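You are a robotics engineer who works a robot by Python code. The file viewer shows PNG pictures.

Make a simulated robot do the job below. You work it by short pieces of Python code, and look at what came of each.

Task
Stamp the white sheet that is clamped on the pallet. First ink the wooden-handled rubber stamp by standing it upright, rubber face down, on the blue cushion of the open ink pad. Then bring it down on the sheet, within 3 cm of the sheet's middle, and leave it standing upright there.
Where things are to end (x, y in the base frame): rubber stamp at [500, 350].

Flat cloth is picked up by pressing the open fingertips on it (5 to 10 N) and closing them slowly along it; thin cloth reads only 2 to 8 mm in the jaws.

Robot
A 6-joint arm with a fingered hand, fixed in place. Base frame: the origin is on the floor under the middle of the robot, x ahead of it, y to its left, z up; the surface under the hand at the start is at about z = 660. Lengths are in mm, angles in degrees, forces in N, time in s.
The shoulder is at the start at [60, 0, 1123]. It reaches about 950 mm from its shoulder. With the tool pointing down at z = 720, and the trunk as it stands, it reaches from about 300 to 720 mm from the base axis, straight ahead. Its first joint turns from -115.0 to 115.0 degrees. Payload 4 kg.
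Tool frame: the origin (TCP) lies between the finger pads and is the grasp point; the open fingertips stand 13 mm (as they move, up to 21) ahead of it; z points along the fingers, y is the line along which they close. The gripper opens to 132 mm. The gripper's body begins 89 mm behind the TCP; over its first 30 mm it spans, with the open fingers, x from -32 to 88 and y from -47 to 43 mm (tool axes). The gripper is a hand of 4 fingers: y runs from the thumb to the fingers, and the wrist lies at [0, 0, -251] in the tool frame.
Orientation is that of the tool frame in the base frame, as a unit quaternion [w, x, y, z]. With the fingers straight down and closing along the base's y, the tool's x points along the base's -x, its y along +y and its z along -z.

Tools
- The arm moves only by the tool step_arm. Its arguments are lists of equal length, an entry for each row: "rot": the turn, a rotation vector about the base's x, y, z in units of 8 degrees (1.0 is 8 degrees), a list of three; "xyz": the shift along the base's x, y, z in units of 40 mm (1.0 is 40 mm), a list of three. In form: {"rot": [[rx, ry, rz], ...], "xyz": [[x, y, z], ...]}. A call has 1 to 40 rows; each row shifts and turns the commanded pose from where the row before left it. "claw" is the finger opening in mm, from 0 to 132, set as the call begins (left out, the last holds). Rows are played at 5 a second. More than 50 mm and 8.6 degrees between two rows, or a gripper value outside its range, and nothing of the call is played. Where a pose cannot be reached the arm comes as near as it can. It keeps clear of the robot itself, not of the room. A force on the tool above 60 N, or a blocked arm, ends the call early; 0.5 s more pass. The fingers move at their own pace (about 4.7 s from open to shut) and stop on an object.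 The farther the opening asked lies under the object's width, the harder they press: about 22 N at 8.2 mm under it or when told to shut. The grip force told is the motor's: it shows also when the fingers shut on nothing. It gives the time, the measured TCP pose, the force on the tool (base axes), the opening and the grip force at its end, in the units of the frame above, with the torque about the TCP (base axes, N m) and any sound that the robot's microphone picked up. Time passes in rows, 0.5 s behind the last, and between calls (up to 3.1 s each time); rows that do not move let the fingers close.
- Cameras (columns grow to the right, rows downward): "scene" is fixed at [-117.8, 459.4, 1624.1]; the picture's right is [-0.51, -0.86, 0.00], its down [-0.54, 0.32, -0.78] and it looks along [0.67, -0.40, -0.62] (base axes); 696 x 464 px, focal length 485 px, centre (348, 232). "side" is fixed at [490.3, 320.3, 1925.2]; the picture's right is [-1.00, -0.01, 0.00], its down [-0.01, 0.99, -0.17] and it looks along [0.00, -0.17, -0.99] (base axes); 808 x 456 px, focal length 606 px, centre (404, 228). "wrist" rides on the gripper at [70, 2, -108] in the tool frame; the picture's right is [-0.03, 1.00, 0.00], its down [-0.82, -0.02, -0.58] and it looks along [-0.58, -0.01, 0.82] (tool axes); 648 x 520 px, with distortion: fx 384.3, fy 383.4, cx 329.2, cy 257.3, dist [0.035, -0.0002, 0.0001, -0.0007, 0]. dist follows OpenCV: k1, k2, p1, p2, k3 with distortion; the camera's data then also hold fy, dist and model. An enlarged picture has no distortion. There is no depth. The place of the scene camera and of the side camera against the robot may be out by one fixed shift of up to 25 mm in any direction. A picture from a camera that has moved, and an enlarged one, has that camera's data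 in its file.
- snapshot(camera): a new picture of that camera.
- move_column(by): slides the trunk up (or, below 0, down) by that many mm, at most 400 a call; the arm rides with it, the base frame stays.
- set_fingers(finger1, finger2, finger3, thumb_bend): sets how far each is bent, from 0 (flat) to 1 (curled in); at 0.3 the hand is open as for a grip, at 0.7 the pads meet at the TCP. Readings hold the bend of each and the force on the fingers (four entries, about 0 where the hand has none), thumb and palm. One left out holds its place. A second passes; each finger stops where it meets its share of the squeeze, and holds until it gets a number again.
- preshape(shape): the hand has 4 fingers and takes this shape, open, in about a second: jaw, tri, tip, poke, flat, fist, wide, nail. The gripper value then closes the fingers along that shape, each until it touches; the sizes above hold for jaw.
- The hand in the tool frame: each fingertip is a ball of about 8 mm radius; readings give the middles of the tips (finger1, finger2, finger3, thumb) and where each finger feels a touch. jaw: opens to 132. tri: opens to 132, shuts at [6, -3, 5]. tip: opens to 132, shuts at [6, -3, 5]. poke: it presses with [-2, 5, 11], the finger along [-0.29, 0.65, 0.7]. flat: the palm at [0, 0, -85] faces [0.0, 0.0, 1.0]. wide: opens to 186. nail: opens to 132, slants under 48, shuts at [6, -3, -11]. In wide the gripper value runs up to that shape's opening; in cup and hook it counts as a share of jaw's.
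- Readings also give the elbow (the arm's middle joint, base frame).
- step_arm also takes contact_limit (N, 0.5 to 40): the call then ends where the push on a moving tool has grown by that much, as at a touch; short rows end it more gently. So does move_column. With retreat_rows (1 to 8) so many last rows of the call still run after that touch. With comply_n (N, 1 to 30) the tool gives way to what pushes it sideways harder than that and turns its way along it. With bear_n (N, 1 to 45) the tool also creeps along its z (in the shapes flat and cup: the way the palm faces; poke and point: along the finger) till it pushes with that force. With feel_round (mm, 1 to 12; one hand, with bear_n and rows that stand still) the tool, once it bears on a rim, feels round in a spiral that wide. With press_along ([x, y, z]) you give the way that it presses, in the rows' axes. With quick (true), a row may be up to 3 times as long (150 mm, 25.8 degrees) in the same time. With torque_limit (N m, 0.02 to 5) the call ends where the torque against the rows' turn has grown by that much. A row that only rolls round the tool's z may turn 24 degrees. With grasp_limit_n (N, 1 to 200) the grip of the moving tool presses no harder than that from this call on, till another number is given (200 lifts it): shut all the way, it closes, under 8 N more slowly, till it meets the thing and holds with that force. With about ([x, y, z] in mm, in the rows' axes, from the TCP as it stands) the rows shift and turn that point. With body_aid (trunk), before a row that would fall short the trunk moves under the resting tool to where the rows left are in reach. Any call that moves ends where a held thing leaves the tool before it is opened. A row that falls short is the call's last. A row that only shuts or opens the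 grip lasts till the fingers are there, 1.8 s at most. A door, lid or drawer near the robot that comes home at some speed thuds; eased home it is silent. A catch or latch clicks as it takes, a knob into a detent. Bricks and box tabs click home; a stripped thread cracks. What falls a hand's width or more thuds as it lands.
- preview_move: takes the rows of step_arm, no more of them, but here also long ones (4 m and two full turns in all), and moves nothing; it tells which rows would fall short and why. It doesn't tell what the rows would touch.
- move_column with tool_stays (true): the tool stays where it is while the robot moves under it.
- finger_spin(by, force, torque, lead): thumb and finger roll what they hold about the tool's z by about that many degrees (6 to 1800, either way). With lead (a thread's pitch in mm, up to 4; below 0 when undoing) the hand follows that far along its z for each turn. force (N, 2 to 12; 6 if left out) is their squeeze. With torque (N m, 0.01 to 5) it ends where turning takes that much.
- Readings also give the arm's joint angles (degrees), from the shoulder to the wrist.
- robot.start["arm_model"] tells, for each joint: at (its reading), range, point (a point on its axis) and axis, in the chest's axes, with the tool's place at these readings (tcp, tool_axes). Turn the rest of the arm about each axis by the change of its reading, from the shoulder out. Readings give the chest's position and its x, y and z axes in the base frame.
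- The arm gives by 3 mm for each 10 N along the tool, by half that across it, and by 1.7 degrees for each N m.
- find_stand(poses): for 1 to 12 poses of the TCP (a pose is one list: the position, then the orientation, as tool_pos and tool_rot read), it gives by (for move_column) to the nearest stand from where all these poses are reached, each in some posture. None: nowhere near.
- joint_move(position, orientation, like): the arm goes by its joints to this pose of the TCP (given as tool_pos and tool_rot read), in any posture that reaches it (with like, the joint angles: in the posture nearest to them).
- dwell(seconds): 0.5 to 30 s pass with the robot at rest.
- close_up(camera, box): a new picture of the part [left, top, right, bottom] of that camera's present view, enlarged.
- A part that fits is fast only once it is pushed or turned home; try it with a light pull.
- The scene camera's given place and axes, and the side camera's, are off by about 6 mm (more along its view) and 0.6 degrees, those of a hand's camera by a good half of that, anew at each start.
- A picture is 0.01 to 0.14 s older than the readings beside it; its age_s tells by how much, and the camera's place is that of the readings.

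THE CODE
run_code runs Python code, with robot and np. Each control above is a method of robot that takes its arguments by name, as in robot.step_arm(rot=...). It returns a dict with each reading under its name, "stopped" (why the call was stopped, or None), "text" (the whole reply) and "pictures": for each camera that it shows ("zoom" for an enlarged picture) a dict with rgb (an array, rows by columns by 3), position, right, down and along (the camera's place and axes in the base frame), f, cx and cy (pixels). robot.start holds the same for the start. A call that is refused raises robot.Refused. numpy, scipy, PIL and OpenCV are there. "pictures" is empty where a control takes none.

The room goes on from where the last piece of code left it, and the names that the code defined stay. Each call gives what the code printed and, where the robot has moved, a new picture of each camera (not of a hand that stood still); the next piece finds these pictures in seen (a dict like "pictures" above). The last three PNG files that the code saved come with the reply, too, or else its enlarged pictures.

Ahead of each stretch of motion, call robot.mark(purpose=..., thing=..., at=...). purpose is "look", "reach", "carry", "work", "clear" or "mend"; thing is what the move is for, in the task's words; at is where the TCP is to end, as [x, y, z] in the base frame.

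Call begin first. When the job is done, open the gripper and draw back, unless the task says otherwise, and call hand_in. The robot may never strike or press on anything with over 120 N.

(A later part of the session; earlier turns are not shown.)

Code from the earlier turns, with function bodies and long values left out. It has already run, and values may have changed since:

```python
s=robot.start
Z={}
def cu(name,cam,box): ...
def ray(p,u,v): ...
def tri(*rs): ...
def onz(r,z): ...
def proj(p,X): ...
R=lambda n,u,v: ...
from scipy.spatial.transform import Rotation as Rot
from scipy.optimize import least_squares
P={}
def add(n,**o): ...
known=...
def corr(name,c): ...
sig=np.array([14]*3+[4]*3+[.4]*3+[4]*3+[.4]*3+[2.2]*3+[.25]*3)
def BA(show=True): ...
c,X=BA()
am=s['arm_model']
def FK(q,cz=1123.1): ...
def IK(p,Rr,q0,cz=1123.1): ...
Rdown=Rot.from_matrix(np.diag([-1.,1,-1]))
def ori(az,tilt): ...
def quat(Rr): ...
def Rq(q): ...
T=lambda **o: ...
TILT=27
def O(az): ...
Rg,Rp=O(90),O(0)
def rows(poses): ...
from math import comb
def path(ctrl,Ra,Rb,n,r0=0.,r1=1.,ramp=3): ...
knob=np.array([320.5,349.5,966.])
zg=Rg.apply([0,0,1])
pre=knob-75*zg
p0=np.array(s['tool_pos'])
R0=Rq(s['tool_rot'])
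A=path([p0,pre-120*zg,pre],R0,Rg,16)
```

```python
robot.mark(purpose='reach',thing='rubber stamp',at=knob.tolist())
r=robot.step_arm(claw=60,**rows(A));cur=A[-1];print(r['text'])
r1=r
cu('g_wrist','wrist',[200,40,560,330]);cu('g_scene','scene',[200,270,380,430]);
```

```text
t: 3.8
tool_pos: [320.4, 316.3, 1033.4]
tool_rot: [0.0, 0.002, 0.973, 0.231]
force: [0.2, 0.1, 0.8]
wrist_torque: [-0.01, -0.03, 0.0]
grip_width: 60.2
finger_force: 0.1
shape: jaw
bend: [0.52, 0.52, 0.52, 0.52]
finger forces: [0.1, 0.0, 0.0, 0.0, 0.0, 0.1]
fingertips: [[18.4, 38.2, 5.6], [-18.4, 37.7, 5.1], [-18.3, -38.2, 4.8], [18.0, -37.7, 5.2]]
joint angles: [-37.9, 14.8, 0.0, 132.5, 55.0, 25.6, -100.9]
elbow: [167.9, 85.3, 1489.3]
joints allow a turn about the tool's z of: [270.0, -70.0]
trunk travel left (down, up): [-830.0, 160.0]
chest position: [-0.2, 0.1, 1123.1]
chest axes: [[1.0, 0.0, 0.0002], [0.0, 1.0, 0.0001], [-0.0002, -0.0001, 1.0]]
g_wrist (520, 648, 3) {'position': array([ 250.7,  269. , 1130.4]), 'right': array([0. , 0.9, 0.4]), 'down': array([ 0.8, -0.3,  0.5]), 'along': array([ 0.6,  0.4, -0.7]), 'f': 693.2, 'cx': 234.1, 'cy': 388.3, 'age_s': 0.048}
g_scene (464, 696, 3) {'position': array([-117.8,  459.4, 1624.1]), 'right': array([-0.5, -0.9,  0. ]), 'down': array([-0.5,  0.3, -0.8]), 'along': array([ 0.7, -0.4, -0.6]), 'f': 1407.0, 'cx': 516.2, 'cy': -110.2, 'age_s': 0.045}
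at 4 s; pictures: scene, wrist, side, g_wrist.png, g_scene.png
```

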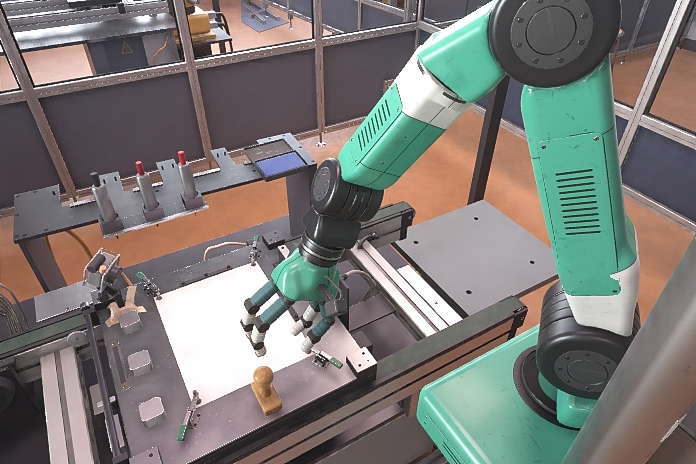

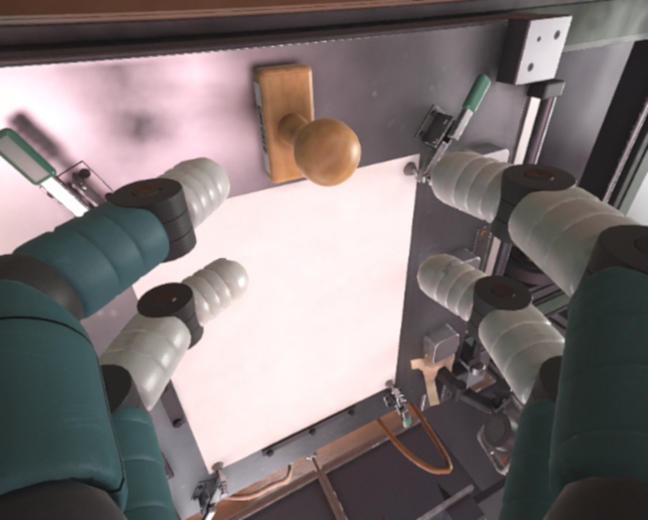

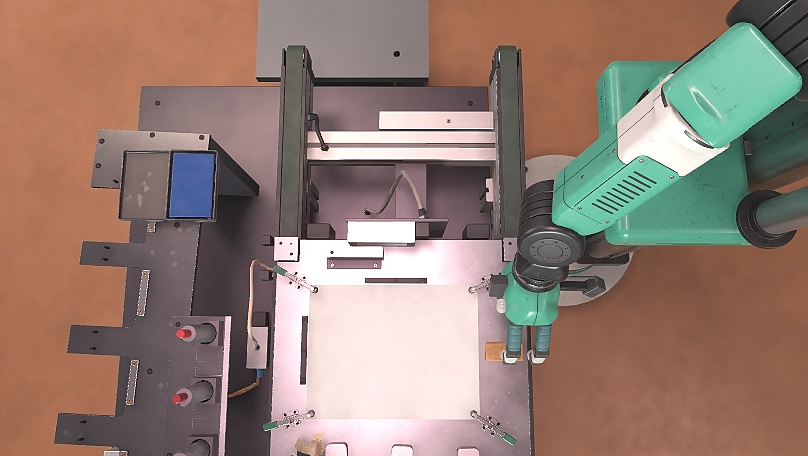

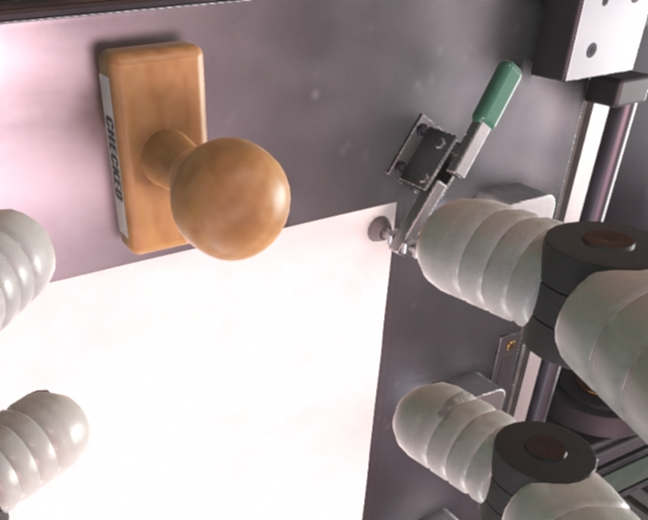

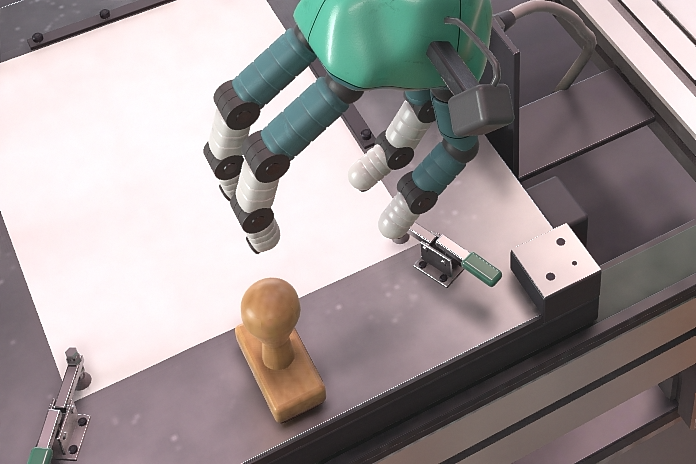

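```python
Z['w1_wrist']=seen['wrist']
def tipsW(r): return [np.array(r['tool_pos'])+Rq(r['tool_rot']).apply(t) for t in r['fingertips']]
tw=tipsW(r1)
for t in tw: print(t,proj(corr('g_wrist',c),t),proj(Z['g_wrist'],t),proj(corr('g_scene',c),t))
print(proj(corr('g_wrist',c),X['knob']),proj(corr('g_wrist',c),X['sh2']))
add('knob',g_wrist=(230,199));add('sh2',g_wrist=(396,202))
add('u3',g_scene=(361,178),g_wrist=(54,426));add('u4',g_scene=(392,224),w1_wrist=(204,182));add('u2',g_wrist=(428,421));add('u1',g_wrist=(460,242))
known.update(u1=(tw[0],1),u2=(tw[1],1),u3=(tw[2],1),u4=(tw[3],1))
add('sc0',w1_wrist=(352,411));add('sc1',w1_wrist=(269,452))
P.pop('sc4')
c,X=BA()
print('cushion',np.mean([X['c%d'%i] for i in range(4)],0),'sheet',(X['sh1']+X['sh2'])/2)
p=corr('g_wrist',c);a=ray(p,170,199)[1];b=ray(p,290.5,199)[1];print('dia',2*np.sin(np.arccos(a@b)/2)*np.linalg.norm(X['knob']-p['position']))
```

```text
[ 302.2  353.  1045.6] [454.6 247.7] [452.6 247.9] [258.8 240.3]
[ 339.   352.2 1045.8] [423.2 421.2] [422.6 415.8] [232.6 187.3]
[ 338.6  284.3 1011.9] [ 43.4 429.3] [ 54.7 423.5] [360.2 178.6]
[ 302.3  285.  1011.8] [  7.9 261.2] [ 22.3 260.9] [388.7 227. ]
[229.  205.2] [395.8 204.2]
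cost 12.470639942567313 [-11.39, 1.15, -14.86, -0.49, 2.05, -2.9, -0.15, 0.25, 0.3, -0.24, -1.92, 1.64, -0.17, -0.15, -0.15, 0.05, -0.13, 4.67, 0.05, 0.06, -0.06]
knob [319.5 349.7 964.1] [0.3, 0.1, 0.3]
sh0 [636.9 456.5 906.2] [0.1, 0.0]
sh1 [637.9 242.6 905.1] [0.8, 0.5]
sh2 [360.1 457.2 902.4] [0.4, 0.5, 0.1]
sc0 [643.9 396.9 909. ] [1.3, 0.9, 1.1]
sc1 [644.6 300.4 908. ] [0.6, 0.2, 0.4]
sc2 [539.4 235.6 909.7] [0.3, 0.2]
sc3 [449.7 235.7 909.9] [0.1, 0.1]
sc5 [288.  193.9 921.6] [0.1, 0.1]
sc6 [597.3 194.  950.8] [0.5, 0.3]
c0 [ 832.2  150.9 1021.4] [0.4, 0.3, 0.3]
c1 [ 833.2   51.8 1020.9] [0.2, 0.1, 0.2]
c2 [ 771.1   51.9 1016.8] [0.4, 0.4]
c3 [ 769.9  150.8 1018.6] [0.2, 0.2]
rim0 [ 767.2  154.2 1017.6] [0.9, 1.2, 0.3]
rim1 [ 767.9   47.3 1018.3] [0.3, 0.2, 0.2]
ss0 [ 797.7   20.8 1004.6] [0.1, 0.2, 0.1]
ss1 [ 875.2   17.1 1004.8] [0.0, 0.0, 0.0]
ss2 [ 953.    27.2 1005.1] [0.1, 0.0, 0.1]
ss3 [ 954.9   67.  1005.2] [0.1, 0.1, 0.1]
ss4 [ 864.8  165.6 1009.8] [0.3, 0.2, 0.1]
ss5 [ 786.4   15.3 1003.4] [0.3, 0.4, 0.2]
h0 [ 500.5 -283.8  662.5] [0.2, 0.4, 0.5]
h1 [ 501.4 -524.9  661.7] [0.1, 0.2]
h2 [ 742.6 -525.4  661.7] [0.1, 0.1]
h3 [ 739.4 -283.1  664.5] [0.1, 0.1]
b0 [399.7 -68.8 830.9] [0.1, 0.1, 0.1]
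nail1 [ 359.4  -29.9 1255. ] [0.2, 0.1]
nail2 [ 396.1  -29.9 1254.9] [0.1, 0.1]
t1 [ 360.5  -37.5 1255.7] [0.1]
t2 [ 396.7  -37.4 1256.2] [0.2]
t3 [ 396.9 -186.1 1255.8] [0.2]
t4 [ 360.4 -186.1 1255.9] [0.2]
u3 [ 338.6  285.2 1012. ] [0.9, 0.4]
u4 [ 301.7  284.6 1011.8] [0.3, 0.3]
u2 [ 339.3  352.1 1046. ] [0.1]
u1 [ 301.9  353.  1045.5] [0.1]
cushion [ 801.6  101.4 1019.4] sheet [499.  349.9 903.7]
dia 32.19968509503492
at 4 s; pictures: none, as the robot has not moved
```

```python
knob=np.array([319.7,349.8,964.]);G=knob-3.5*zg
robot.mark(purpose='reach',thing='rubber stamp',at=G.tolist())
A=path([cur[0],G+[0,-0.4,-0.4]],Rg,Rg,6,ramp=2)
r=robot.step_arm(claw=42,**rows(A));cur=A[-1];print(r['text'])
if not r['stopped'] and np.linalg.norm(r['force'])<3:
    r=robot.step_arm(claw=0,grasp_limit_n=14,xyz=[[0,0,0]],rot=[[0,0,0]]);print(r['text'])
r2=r
cu('h_wrist','wrist',[130,90,490,380]);cu('h_scene','scene',[200,320,340,430]);
```

```text
t: 5.3
tool_pos: [318.7, 349.4, 967.1]
tool_rot: [0.0, 0.002, 0.973, 0.23]
force: [0.1, -0.5, 0.4]
wrist_torque: [0.01, 0.01, -0.03]
grip_width: 41.5
finger_force: 0.0
shape: jaw
bend: [0.57, 0.57, 0.58, 0.57]
finger forces: [0.1, 0.1, 0.0, 0.1, 0.0, 0.1]
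fingertips: [[18.0, 29.1, 4.4], [-18.5, 28.9, 4.9], [-18.1, -29.3, 5.0], [18.3, -29.1, 5.2]]
joint angles: [-42.3, 26.1, 0.0, 132.3, 82.0, 19.6, -125.8]
elbow: [212.0, 138.6, 1458.8]
joints allow a turn about the tool's z of: [300.0, -40.0]
trunk travel left (down, up): [-830.0, 160.0]
chest position: [0.1, 0.2, 1123.1]
chest axes: [[1.0, 0.0, -0.0001], [0.0, 1.0, 0.0], [0.0001, 0.0, 1.0]]
t: 7.7
tool_pos: [318.6, 349.2, 967.3]
tool_rot: [0.001, 0.001, 0.973, 0.231]
force: [-0.2, 0.5, -0.7]
mean force: [-0.05, -0.02, 0.01]
wrist_torque: [0.0, 0.03, -0.01]
grip_width: 2.5
finger_force: 9.6
shape: jaw
bend: [0.7, 0.71, 0.7, 0.69]
finger forces: [13.9, 12.4, 11.0, 0.1, 10.5, 0.1]
fingertips: [[18.3, 9.5, 4.5], [-18.1, 7.4, 4.7], [-17.9, -7.7, 5.0], [19.0, -9.2, 5.0]]
touch: [[14.1, 6.4, 5.1], [-13.7, 5.9, 5.0], [-13.2, -5.5, 4.8], [15.1, -6.6, 5.0]]
joint angles: [-42.2, 26.0, 0.0, 132.3, 82.0, 19.6, -125.8]
elbow: [212.0, 138.6, 1458.8]
joints allow a turn about the tool's z of: [300.0, -40.0]
trunk travel left (down, up): [-830.0, 160.0]
chest position: [-0.0, 0.2, 1123.1]
chest axes: [[1.0, 0.0, 0.0], [0.0, 1.0, 0.0], [0.0, 0.0, 1.0]]
h_wrist (520, 648, 3) {'position': array([ 249.2,  302.6, 1063.7]), 'right': array([0. , 0.9, 0.5]), 'down': array([ 0.8, -0.3,  0.5]), 'along': array([ 0.6,  0.4, -0.7]), 'f': 690.8, 'cx': 357.3, 'cy': 299.4, 'age_s': 0.046}
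h_scene (464, 696, 3) {'position': array([-117.8,  459.4, 1624.1]), 'right': array([-0.5, -0.9,  0. ]), 'down': array([-0.5,  0.3, -0.8]), 'along': array([ 0.7, -0.4, -0.6]), 'f': 2046.5, 'cx': 677.0, 'cy': -371.2, 'age_s': 0.077}
at 8 s; pictures: scene, wrist, side, h_wrist.png, h_scene.png
```

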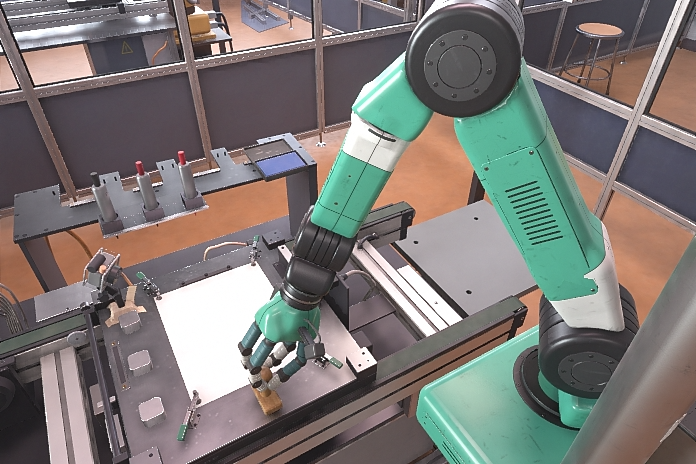

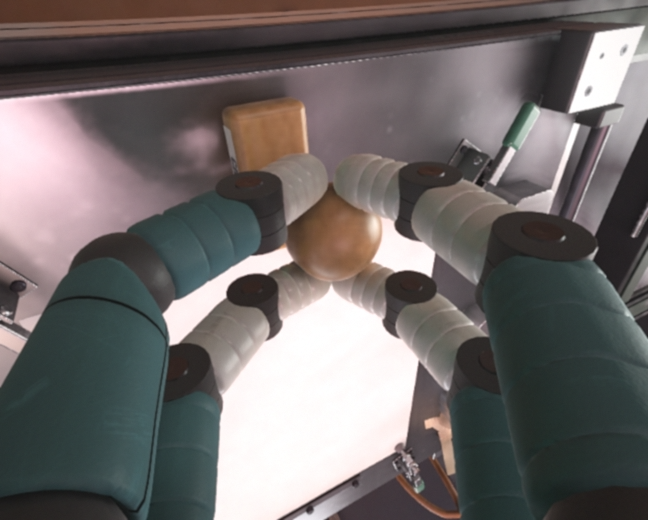

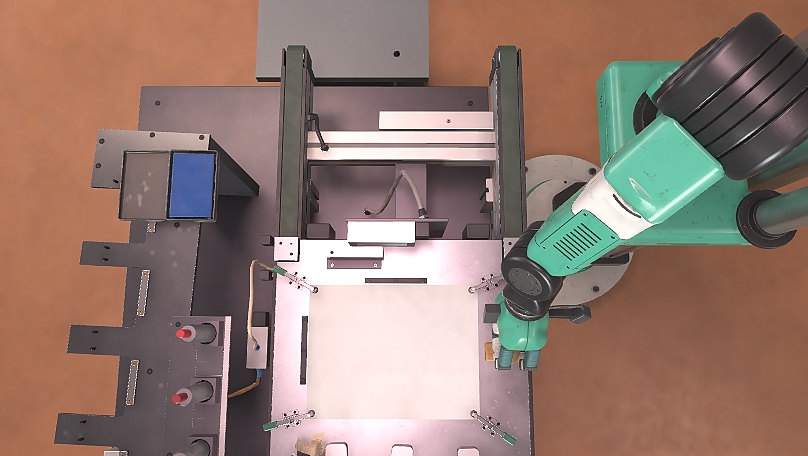

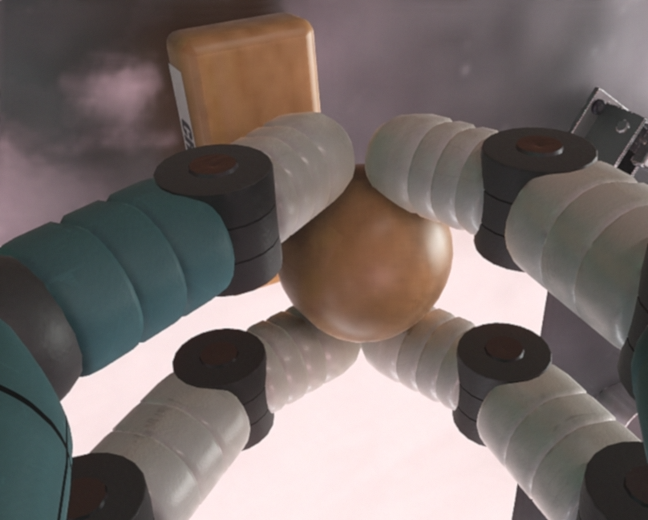

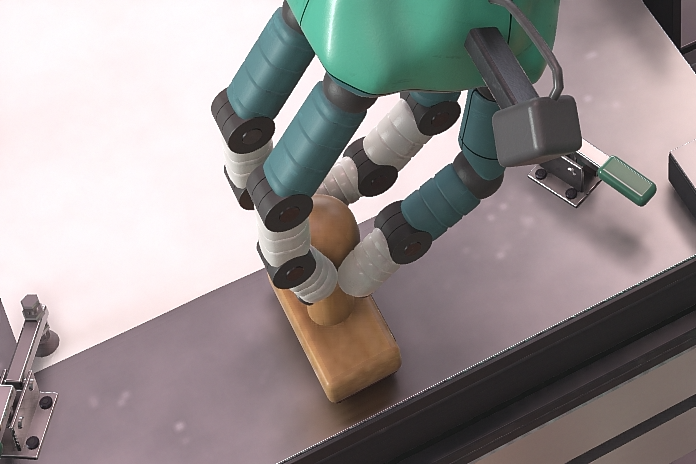

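```python
hover=np.array([802,102,1110.]);ink=np.array([802,102,1083.])
g=cur[0]
A=path([g,g+[0,0,110],g+[0,0,200],[640,150,1150],[800,102,1150],hover],Rg,Rp,22,r0=.08,r1=.92,ramp=4)
q=np.array(r2['joint angles'])
for a in A:
    q,e=IK(a[0],a[1],q);print(a[0],q,round(e,1))
pv=robot.preview_move(**rows(A));print(pv['text'])
if 'every row is in reach' in pv['text']:
    robot.mark(purpose='carry',thing='rubber stamp',at=ink.tolist())
    r=robot.step_arm(**rows(A));cur=A[-1];print(r['text']);r3=r
    cu('i_wrist','wrist',[100,0,460,290]);cu('i_scene','scene',[225,95,345,190]);cu('i_side','side',[110,130,270,235])
```

```text
[319.7 347.8 966.7] [ -42.    26.2   -0.   132.5   82.9   19.9 -127.2] 0.0
[319.7 347.8 972.9] [ -42.    25.3   -0.   132.2   79.8   20.1 -123.9] 0.0
[319.9 347.7 987.9] [ -42.    23.1   -0.   131.5   72.4   20.7 -116. ] 0.0
[ 321.5  346.7 1011.6] [ -41.7   19.9   -0.   130.1   61.6   22.7 -104.7] 0.0
[ 328.8  342.3 1042.9] [-41.3  15.6  -0.  128.6  50.9  24.2 -89.5] 0.0
[ 345.8  332.2 1071.9] [-39.6  12.2  -0.  126.4  41.7  26.2 -75.8] 0.0
[ 369.8  318.2 1093.3] [-36.8  10.4  -0.  123.9  35.4  28.3 -66.2] 0.0
[ 397.3  302.3 1108.5] [-33.6   9.8  -0.  121.1  31.1  30.  -59.2] 0.0
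[ 426.4  285.8 1119.5] [-30.5  10.2  -0.  118.2  27.6  31.3 -53.1] 0.0
[ 456.4  269.1 1127.5] [-27.5  11.1  -0.  115.   24.5  32.2 -47.5] 0.0
[ 486.8  252.4 1133.4] [-24.8  12.6  -0.  111.6  21.4  33.  -41.7] 0.0
[ 517.6  235.8 1137.7] [-22.4  14.6  -0.  107.8  18.3  33.8 -35.8] 0.0
[ 548.6  219.3 1140.8] [-20.2  16.9  -0.  103.7  15.1  34.6 -29.5] 0.0
[ 579.8  203.1 1142.7] [-18.3  19.6  -0.   99.1  11.7  35.7 -23. ] 0.0
[ 611.2  187.1 1143.7] [-16.6  22.6  -0.   93.9   8.2  37.1 -16.3] 0.0
[ 642.8  171.4 1143.8] [-15.2  26.1  -0.   88.1   4.7  39.   -9.5] 0.0
[ 674.5  156.  1142.9] [-13.9  30.   -0.   81.6   1.4  41.5  -2.8] 0.0
[ 706.3  141.1 1140.9] [-12.8  34.4  -0.   73.9  -1.8  44.7   3.7] 0.0
[ 738.4  126.8 1137.5] [-11.8  39.5  -0.   64.9  -4.6  48.9   9.8] 0.0
[ 768.   114.4 1132. ] [-10.9  45.2  -0.   54.9  -6.1  53.5  13.4] 0.0
[ 789.1  106.3 1124.8] [-9.8 49.7 -0.  46.9 -5.3 56.8 11.7] 0.0
[ 800.2  102.5 1115.8] [-9.3 52.5 -0.  42.9 -5.  58.  10.9] 0.0
[ 802.  102. 1110.] [-9.2 53.   0.  43.  -5.  57.4 10.9] 0.0
every row is in reach
fingertips at the last pose, as now bent (base frame): [[812.0, 121.0, 1110.0], [810.0, 85.0, 1109.0], [796.0, 85.0, 1102.0], [796.0, 122.0, 1101.0]]
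t: 12.5
tool_pos: [801.2, 103.2, 1109.5]
tool_rot: [0.165, 0.687, 0.688, 0.165]
force: [0.3, -1.1, -0.3]
wrist_torque: [-0.03, 0.04, -0.01]
grip_width: 3.7
finger_force: 9.6
shape: jaw
bend: [0.7, 0.7, 0.7, 0.68]
finger forces: [14.0, 11.9, 12.0, 0.0, 10.9, 0.0]
fingertips: [[18.2, 8.5, 5.3], [-18.1, 7.4, 4.7], [-17.9, -7.7, 5.0], [19.0, -9.2, 5.0]]
touch: [[13.0, 5.9, 4.7], [-14.4, 5.7, 5.2], [-13.8, -5.9, 4.6], [15.2, -5.9, 5.1]]
joint angles: [-9.3, 52.9, 0.0, 43.0, -5.1, 57.4, 11.0]
elbow: [393.1, 51.7, 1327.7]
joints allow a turn about the tool's z of: [160.0, -180.0]
trunk travel left (down, up): [-830.0, 160.0]
chest position: [0.2, 0.4, 1123.1]
chest axes: [[1.0, 0.0, -0.0002], [0.0, 1.0, -0.0002], [0.0002, 0.0002, 1.0]]
i_wrist (520, 648, 3) {'position': array([ 754.9,  172.7, 1206.2]), 'right': array([ 0.9, -0. ,  0.5]), 'down': array([-0.3, -0.8,  0.5]), 'along': array([ 0.4, -0.6, -0.7]), 'f': 696.7, 'cx': 410.8, 'cy': 460.2, 'age_s': 0.036}
i_scene (464, 696, 3) {'position': array([-117.8,  459.4, 1624.1]), 'right': array([-0.5, -0.9,  0. ]), 'down': array([-0.5,  0.3, -0.8]), 'along': array([ 0.7, -0.4, -0.6]), 'f': 2369.6, 'cx': 655.7, 'cy': 669.1, 'age_s': 0.033}
i_side (456, 808, 3) {'position': array([ 490.3,  320.3, 1925.2]), 'right': array([-1., -0.,  0.]), 'down': array([-0. ,  1. , -0.2]), 'along': array([ 0. , -0.2, -1. ]), 'f': 2631.4, 'cx': 1333.4, 'cy': 425.6, 'age_s': 0.073}
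at 12 s; pictures: scene, wrist, side, i_wrist.png, i_scene.png, i_side.png
```

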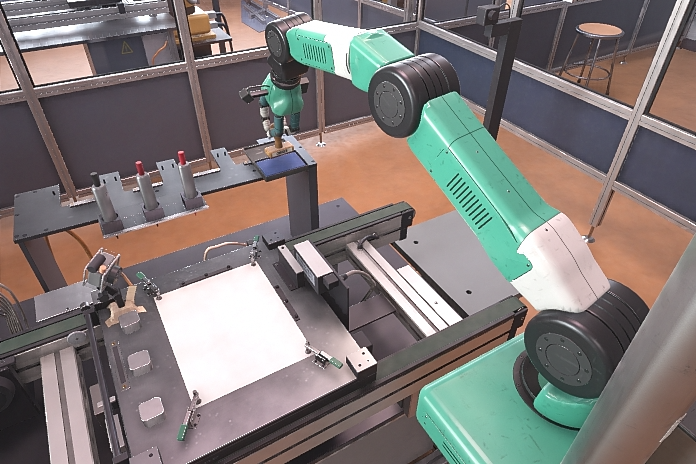

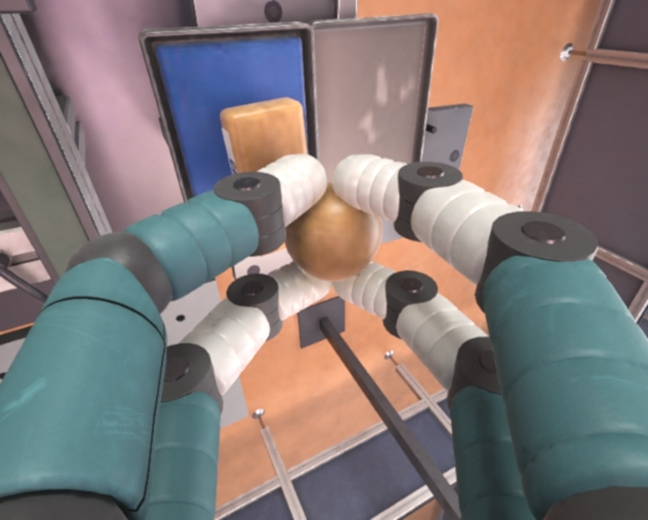

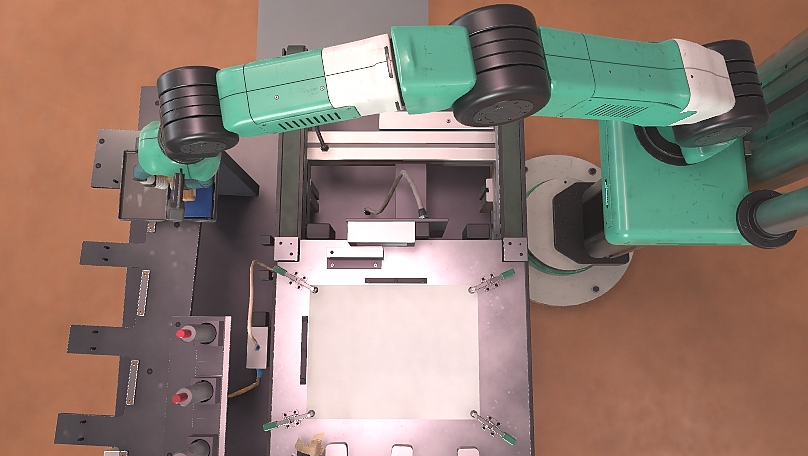

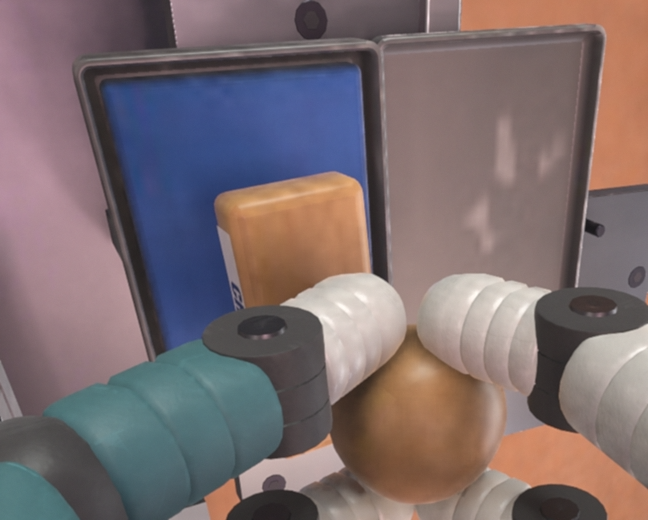

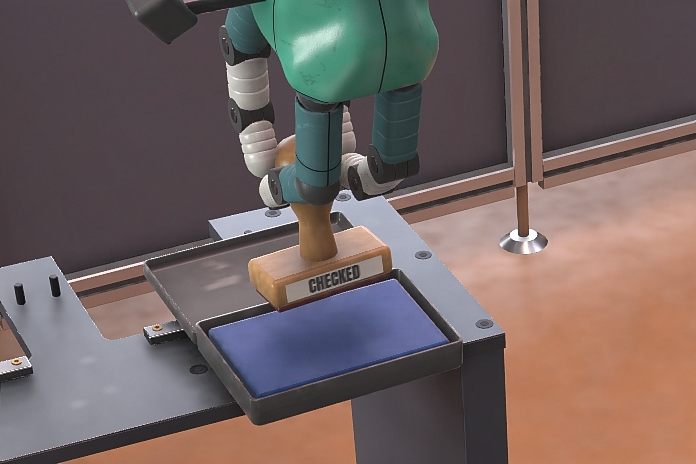

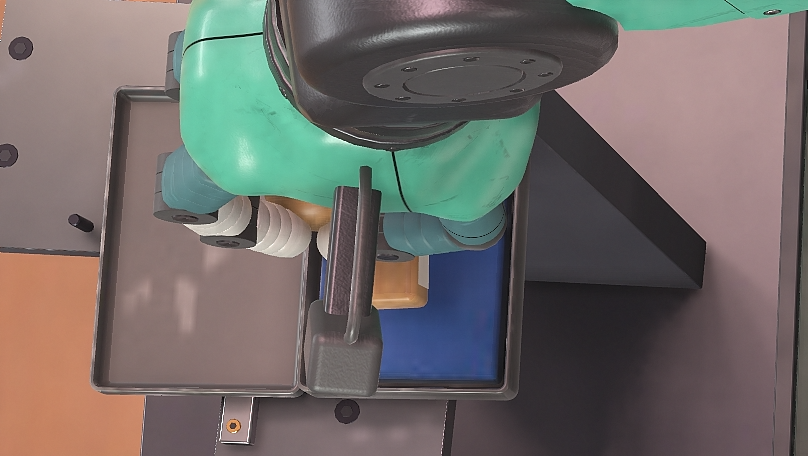

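```python
add('c0',i_wrist=(359,66));add('c3',i_wrist=(103,83));add('ss3',i_wrist=(637,277))
add('ss6',i_wrist=(311,19),pad_side=(451,414),pad_scene=(194,302))
add('blk',i_wrist=(222,203),i_scene=(274,279),i_side=(415,303))
add('blk2',i_wrist=(355,182),i_scene=(251,262))
c,X=BA(False)
for n in['c0','c1','c2','c3','rim0','ss5','ss6','blk','blk2','knob']:print(n,X[n])
print('cushion',np.mean([X['c%d'%i] for i in range(4)],0),'sheet',(X['sh1']+X['sh2'])/2)
p=corr('i_scene',c)
for uv in[(274,279),(389,247),(364,227),(251,262)]:print(onz(ray(p,*uv),X['blk'][2]))
```

```text
cost 19.614489167649367 [-9.93, 1.79, -13.15, -0.75, 2.23, -2.19, -0.13, 0.44, 0.29, 0.07, -2.02, 1.19, -0.18, -0.13, -0.17, 0.2, 0.21, 5.81, 0.12, -0.1, -0.02]
c0 [ 835.5  150.1 1018.1]
c1 [ 836.3   50.8 1017.7]
c2 [ 773.9   51.  1013.7]
c3 [ 774.4  149.9 1014.2]
rim0 [ 770.   153.8 1014.6]
ss5 [ 789.1   14.2 1000.3]
ss6 [ 830.2  159.  1001.4]
blk [ 785.8  133.6 1065. ]
blk2 [ 815.5  132.3 1059.3]
knob [320.5 350.2 962.4]
cushion [ 805.   100.5 1015.9] sheet [500.7 350.3 901. ]
[ 785.8  132.  1065. ]
[ 787.1   73.5 1065. ]
[ 810.6   75.5 1065. ]
[ 805.6  135.1 1065. ]
at 12 s; pictures: none, as the robot has not moved
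```

```python
ink=np.array([805.5,99.8,1081.])
robot.mark(purpose='work',thing='rubber stamp on the ink pad cushion',at=ink.tolist())
a=cur[0]
pts=[a,[a[0]+1.2,a[1]-.7,1105],[a[0]+2.4,a[1]-1.5,1100],[*ink[:2],1095],[*ink[:2],1091],[*ink[:2],1088]]+[[*ink[:2],z] for z in np.arange(1086.5,1073,-1.2)]
A=[(np.array(p,float),Rp) for p in pts]
r=robot.step_arm(contact_limit=3,**rows(A));print(r['text']);r4=r
cu('j_wrist','wrist',[100,0,460,290]);cu('j_scene','scene',[235,115,325,185]);
```

```text
t: 15.5
tool_pos: [804.8, 99.7, 1082.4]
tool_rot: [0.166, 0.687, 0.688, 0.166]
force: [-1.1, -0.4, 0.3]
wrist_torque: [0.05, 0.01, 0.01]
grip_width: 4.2
finger_force: 11.8
shape: jaw
bend: [0.7, 0.71, 0.7, 0.68]
finger forces: [16.0, 13.4, 13.1, 0.1, 12.0, 0.0]
fingertips: [[18.2, 8.5, 5.3], [-17.8, 7.4, 3.7], [-17.9, -7.7, 5.0], [18.4, -8.8, 4.0]]
touch: [[14.0, 6.0, 5.5], [-13.5, 4.5, 4.8], [-14.0, -5.7, 5.1], [14.7, -5.7, 4.1]]
joint angles: [-9.0, 53.7, 0.0, 46.7, -5.1, 52.9, 11.0]
elbow: [390.5, 51.7, 1324.7]
joints allow a turn about the tool's z of: [160.0, -180.0]
trunk travel left (down, up): [-830.0, 160.0]
chest position: [-0.2, 0.2, 1123.1]
chest axes: [[1.0, 0.0, 0.0002], [0.0, 1.0, 0.0], [-0.0002, 0.0, 1.0]]
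stopped in row 13: the force on the tool changed by as much as was asked; the commanded pose now lies on the row's line, as far along as the tool got
j_wrist (520, 648, 3) {'position': array([ 757.6,  169.2, 1179.5]), 'right': array([ 0.9, -0. ,  0.5]), 'down': array([-0.3, -0.8,  0.5]), 'along': array([ 0.4, -0.6, -0.7]), 'f': 696.7, 'cx': 410.8, 'cy': 460.2, 'age_s': 0.043}
j_scene (464, 696, 3) {'position': array([-117.8,  459.4, 1624.1]), 'right': array([-0.5, -0.9,  0. ]), 'down': array([-0.5,  0.3, -0.8]), 'along': array([ 0.7, -0.4, -0.6]), 'f': 3215.9, 'cx': 798.7, 'cy': 775.5, 'age_s': 0.04}
at 16 s; pictures: scene, wrist, side, j_wrist.png, j_scene.png
```

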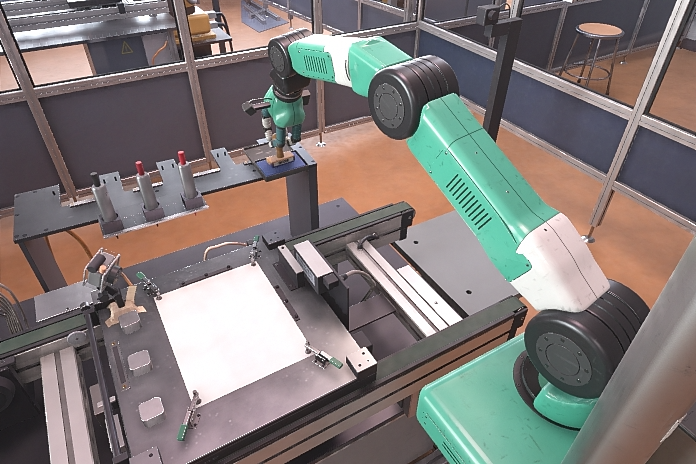

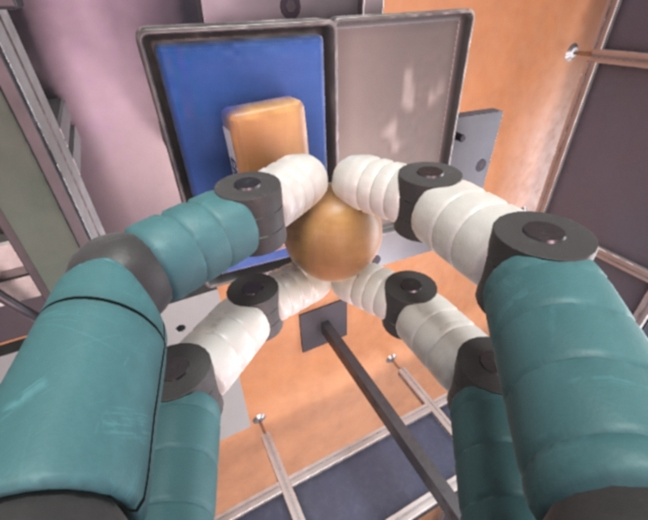

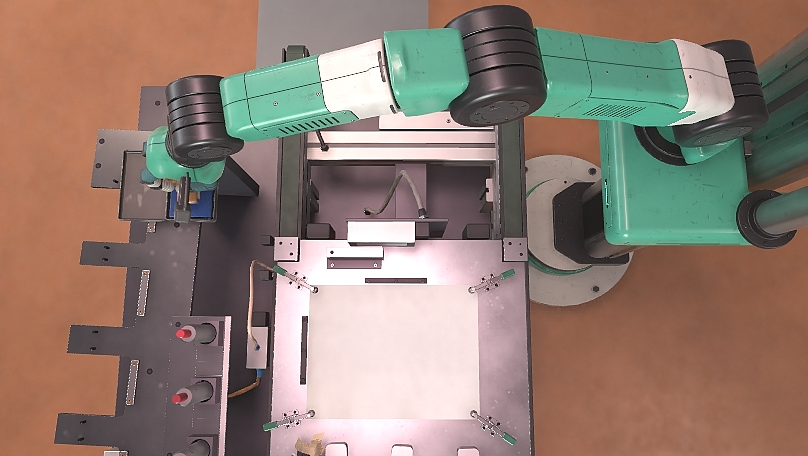

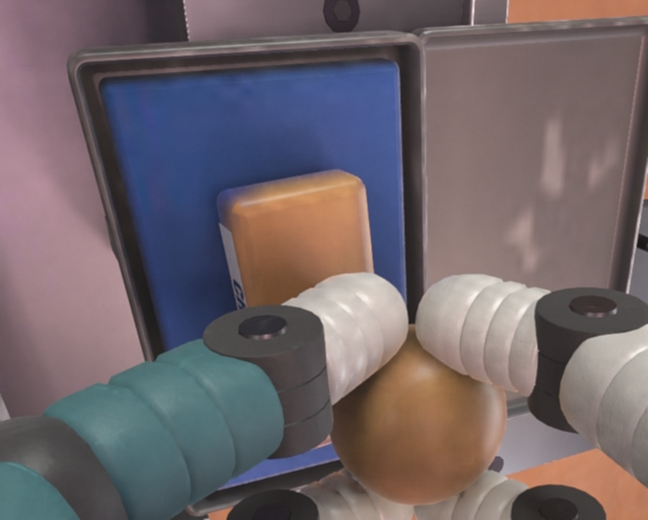

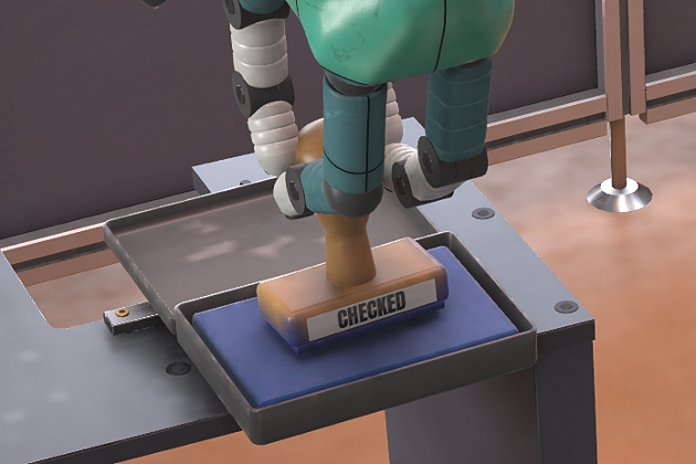

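```python
a=np.array([805.5,99.8,1082.4])
A=[(a,Rp),(a-[0,0,.8],Rp)]+[(a-[0,0,1.6],Rp)]*5
r=robot.step_arm(**rows(A));cur=A[-1];print(r['text'])
cu('k_scene','scene',[235,115,325,185])
if not r['stopped']:
    put=np.array([500,350,967.]);g=cur[0]
    A=path([g,g+[0,0,70],[790,105,1160],[560,300,1110],[500,350,1080],[500,350,990]],Rp,Rp,17,ramp=4)
    print(np.array([a[0] for a in A]))
    pv=robot.preview_move(**rows(A));print(pv['text'])
    if 'every row is in reach' in pv['text']:
        robot.mark(purpose='carry',thing='rubber stamp',at=put.tolist())
        r=robot.step_arm(**rows(A));cur=A[-1];print(r['text'])
        cu('l_wrist','wrist',[100,0,460,290]);cu('l_scene','scene',[140,240,330,410])
```

```text
t: 16.8
tool_pos: [804.7, 99.5, 1082.0]
tool_rot: [0.167, 0.687, 0.688, 0.166]
force: [0.0, -0.6, 3.1]
mean force: [-0.32, -0.8, 2.83]
wrist_torque: [0.03, -0.02, -0.01]
grip_width: 3.0
finger_force: 14.2
shape: jaw
bend: [0.7, 0.71, 0.7, 0.69]
finger forces: [17.7, 15.2, 14.1, 0.0, 12.6, 0.0]
fingertips: [[18.2, 8.5, 5.3], [-17.8, 7.4, 3.7], [-17.9, -7.7, 5.0], [19.1, -8.4, 4.1]]
touch: [[14.1, 5.4, 5.5], [-13.8, 5.0, 4.9], [-14.1, -5.3, 4.2], [15.8, -4.5, 3.8]]
joint angles: [-9.0, 53.6, 0.0, 47.1, -5.1, 52.5, 11.1]
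elbow: [393.3, 52.9, 1323.9]
joints allow a turn about the tool's z of: [160.0, -180.0]
trunk travel left (down, up): [-830.0, 160.0]
chest position: [-0.3, 0.1, 1123.1]
chest axes: [[1.0, 0.0, 0.0003], [0.0, 1.0, 0.0001], [-0.0003, -0.0001, 1.0]]
k_scene (464, 696, 3) {'position': array([-117.8,  459.4, 1624.1]), 'right': array([-0.5, -0.9,  0. ]), 'down': array([-0.5,  0.3, -0.8]), 'along': array([ 0.7, -0.4, -0.6]), 'f': 3215.9, 'cx': 798.7, 'cy': 775.5, 'age_s': 0.055}
[[ 805.5   99.8 1080.8]
 [ 805.4   99.8 1087.2]
 [ 804.1  100.7 1102.5]
 [ 793.8  108.1 1122.8]
 [ 768.8  127.6 1133. ]
 [ 740.5  150.4 1134.1]
 [ 712.3  173.3 1131.4]
 [ 684.5  196.2 1126.6]
 [ 656.9  219.  1120.2]
 [ 629.5  241.7 1112.4]
 [ 602.5  264.2 1103. ]
 [ 576.   286.3 1091.6]
 [ 550.3  307.8 1077.4]
 [ 526.5  327.8 1058.6]
 [ 508.9  342.6 1034.3]
 [ 501.7  348.6 1011.7]
 [ 500.1  349.9  996.4]
 [ 500.   350.   990. ]]
every row is in reach
fingertips at the last pose, as now bent (base frame): [[509.0, 369.0, 989.0], [507.0, 333.0, 989.0], [495.0, 333.0, 982.0], [494.0, 370.0, 983.0]]
t: 20.6
tool_pos: [499.4, 351.3, 990.4]
tool_rot: [0.163, 0.687, 0.688, 0.165]
force: [-0.1, -0.2, 0.3]
wrist_torque: [0.0, 0.0, -0.01]
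grip_width: 2.8
finger_force: 10.3
shape: jaw
bend: [0.7, 0.71, 0.7, 0.69]
finger forces: [14.5, 12.5, 11.6, 0.0, 9.6, 0.0]
fingertips: [[17.9, 8.0, 4.5], [-17.8, 7.4, 3.7], [-17.9, -7.7, 5.0], [18.6, -8.9, 5.6]]
touch: [[14.2, 5.6, 5.7], [-14.3, 5.0, 5.1], [-14.2, -4.7, 4.9], [14.9, -6.3, 5.0]]
joint angles: [-47.2, 35.4, 0.0, 104.3, -44.1, 28.4, 84.3]
elbow: [234.2, 189.1, 1419.4]
joints allow a turn about the tool's z of: [90.0, -250.0]
trunk travel left (down, up): [-830.0, 160.0]
chest position: [0.1, 0.3, 1123.1]
chest axes: [[1.0, 0.0, -0.0001], [0.0, 1.0, -0.0001], [0.0001, 0.0001, 1.0]]
l_wrist (520, 648, 3) {'position': array([ 452.4,  422.1, 1087.5]), 'right': array([ 0.9, -0. ,  0.5]), 'down': array([-0.3, -0.8,  0.5]), 'along': array([ 0.4, -0.6, -0.7]), 'f': 696.7, 'cx': 410.8, 'cy': 460.2, 'age_s': 0.03}
l_scene (464, 696, 3) {'position': array([-117.8,  459.4, 1624.1]), 'right': array([-0.5, -0.9,  0. ]), 'down': array([-0.5,  0.3, -0.8]), 'along': array([ 0.7, -0.4, -0.6]), 'f': 1324.2, 'cx': 656.4, 'cy': -21.8, 'age_s': 0.06}
at 21 s; pictures: scene, wrist, side, k_scene.png, l_wrist.png, l_scene.png
```

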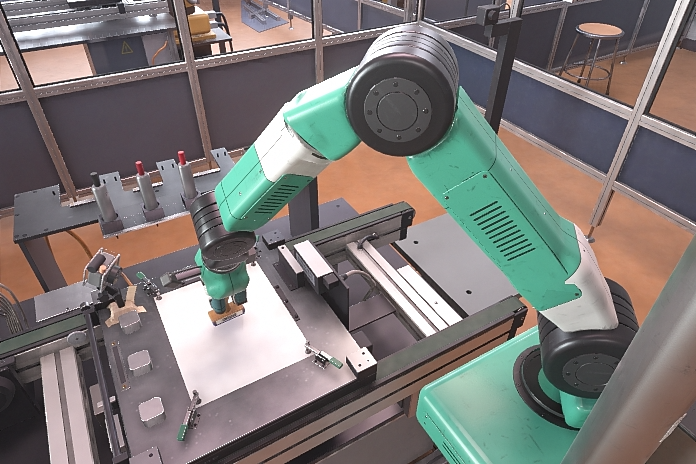

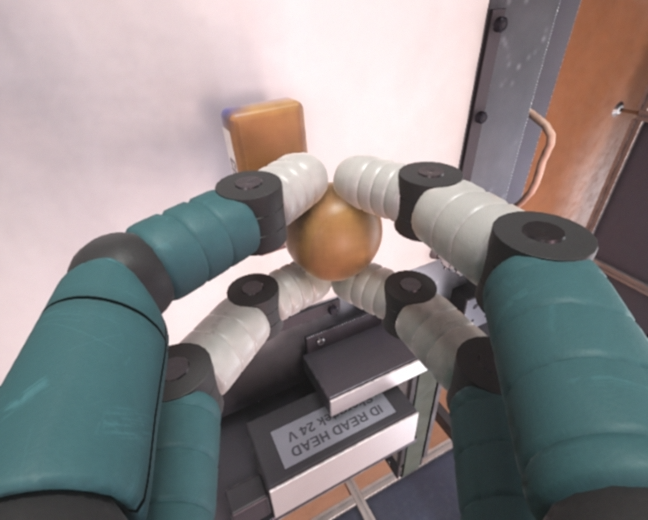

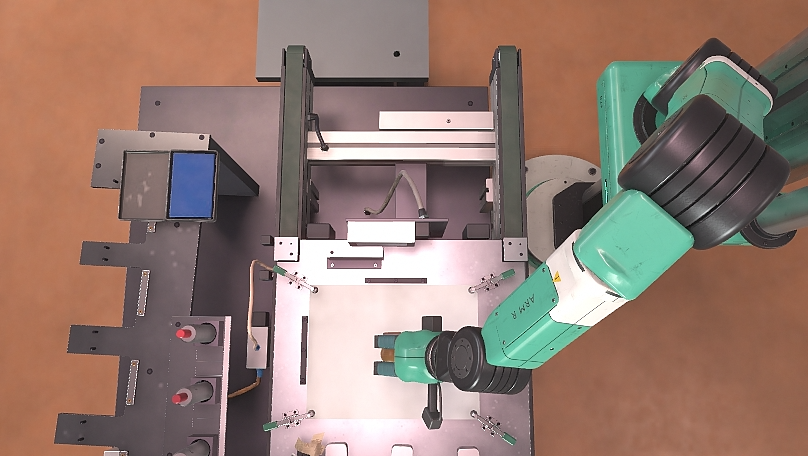

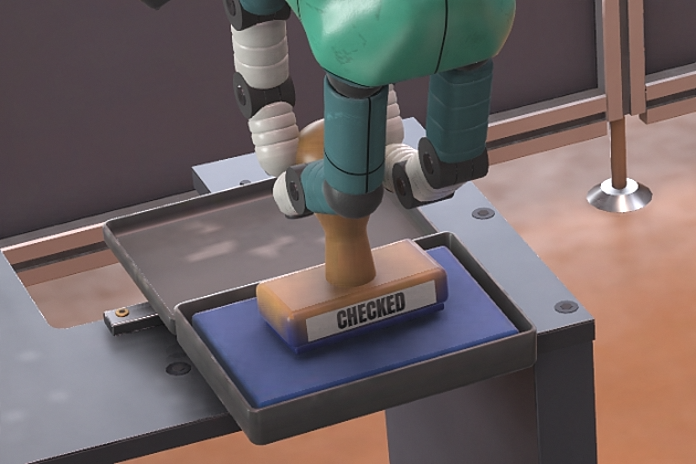

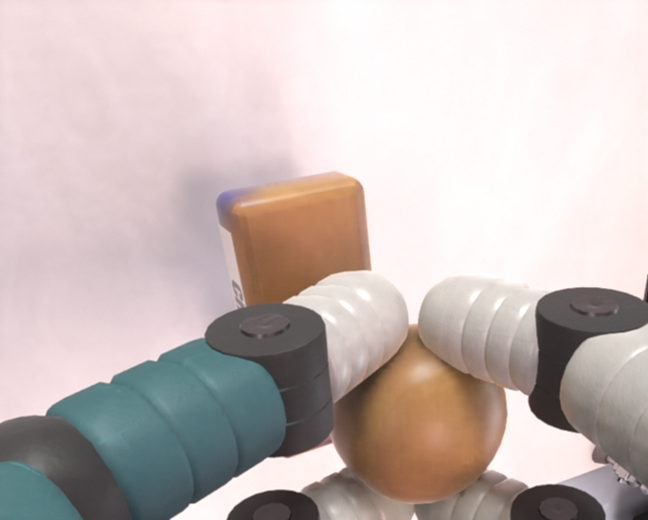

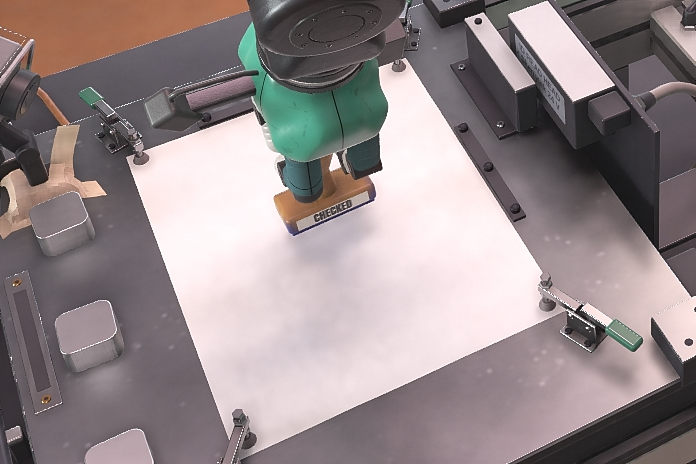

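```python
robot.mark(purpose='work',thing='rubber stamp on the white sheet',at=put.tolist())
A=[(np.array([500,350,z],float),Rp) for z in [990,985,980,975.5,972.5]+list(np.arange(971,961,-1.2))]
r=robot.step_arm(contact_limit=3,**rows(A));print(r['text'])
if r['stopped'] and r['force'][2]<3:
    r=robot.step_arm(xyz=[[0,0,-1/40]]*2+[[0,0,0]]*3,rot=[[0,0,0]]*5);print(r['text'])
cu('m_scene','scene',[180,280,280,350]);
```

```text
t: 23.5
tool_pos: [499.4, 350.8, 966.4]
tool_rot: [0.163, 0.687, 0.688, 0.165]
force: [-0.1, 0.3, 0.9]
wrist_torque: [0.01, -0.01, -0.01]
grip_width: 2.8
finger_force: 12.1
shape: jaw
bend: [0.7, 0.71, 0.7, 0.69]
finger forces: [16.1, 14.4, 13.2, 0.0, 11.7, 0.0]
fingertips: [[17.9, 8.0, 4.5], [-17.8, 7.4, 3.7], [-17.9, -7.7, 5.0], [19.3, -7.8, 4.2]]
touch: [[14.2, 6.4, 5.1], [-14.3, 5.1, 4.3], [-14.6, -4.7, 4.9], [15.3, -6.8, 5.4]]
joint angles: [-47.1, 37.7, 0.0, 105.4, -48.9, 26.0, 89.6]
elbow: [241.2, 194.0, 1406.0]
joints allow a turn about the tool's z of: [80.0, -260.0]
trunk travel left (down, up): [-830.0, 160.0]
chest position: [-0.1, 0.1, 1123.1]
chest axes: [[1.0, 0.0, 0.0001], [0.0, 1.0, 0.0001], [-0.0001, -0.0001, 1.0]]
stopped in row 12: the force on the tool changed by as much as was asked; the commanded pose now lies on the row's line, as far along as the tool got
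t: 24.5
tool_pos: [500.1, 351.0, 966.3]
tool_rot: [0.164, 0.687, 0.688, 0.166]
force: [0.0, -0.1, 3.7]
mean force: [-0.13, -0.92, 3.57]
wrist_torque: [0.05, -0.04, 0.0]
grip_width: 3.4
finger_force: 13.9
shape: jaw
bend: [0.7, 0.71, 0.7, 0.69]
finger forces: [18.3, 15.7, 14.6, 0.0, 12.0, 0.1]
fingertips: [[18.3, 8.1, 3.8], [-18.0, 6.0, 4.8], [-17.9, -7.7, 5.0], [20.0, -7.5, 4.1]]
touch: [[14.5, 6.2, 3.7], [-13.9, 5.5, 4.8], [-14.5, -5.6, 4.7], [15.3, -5.0, 3.8]]
joint angles: [-47.1, 37.9, 0.0, 105.2, -49.0, 26.0, 89.9]
elbow: [243.7, 197.1, 1408.9]
joints allow a turn about the tool's z of: [80.0, -260.0]
trunk travel left (down, up): [-830.0, 160.0]
chest position: [-0.2, 0.0, 1123.1]
chest axes: [[1.0, 0.0, 0.0002], [0.0, 1.0, 0.0002], [-0.0002, -0.0002, 1.0]]
m_scene (464, 696, 3) {'position': array([-117.8,  459.4, 1624.1]), 'right': array([-0.5, -0.9,  0. ]), 'down': array([-0.5,  0.3, -0.8]), 'along': array([ 0.7, -0.4, -0.6]), 'f': 3215.9, 'cx': 1130.2, 'cy': -318.2, 'age_s': 0.099}
at 25 s; pictures: scene, wrist, side, m_scene.png
```

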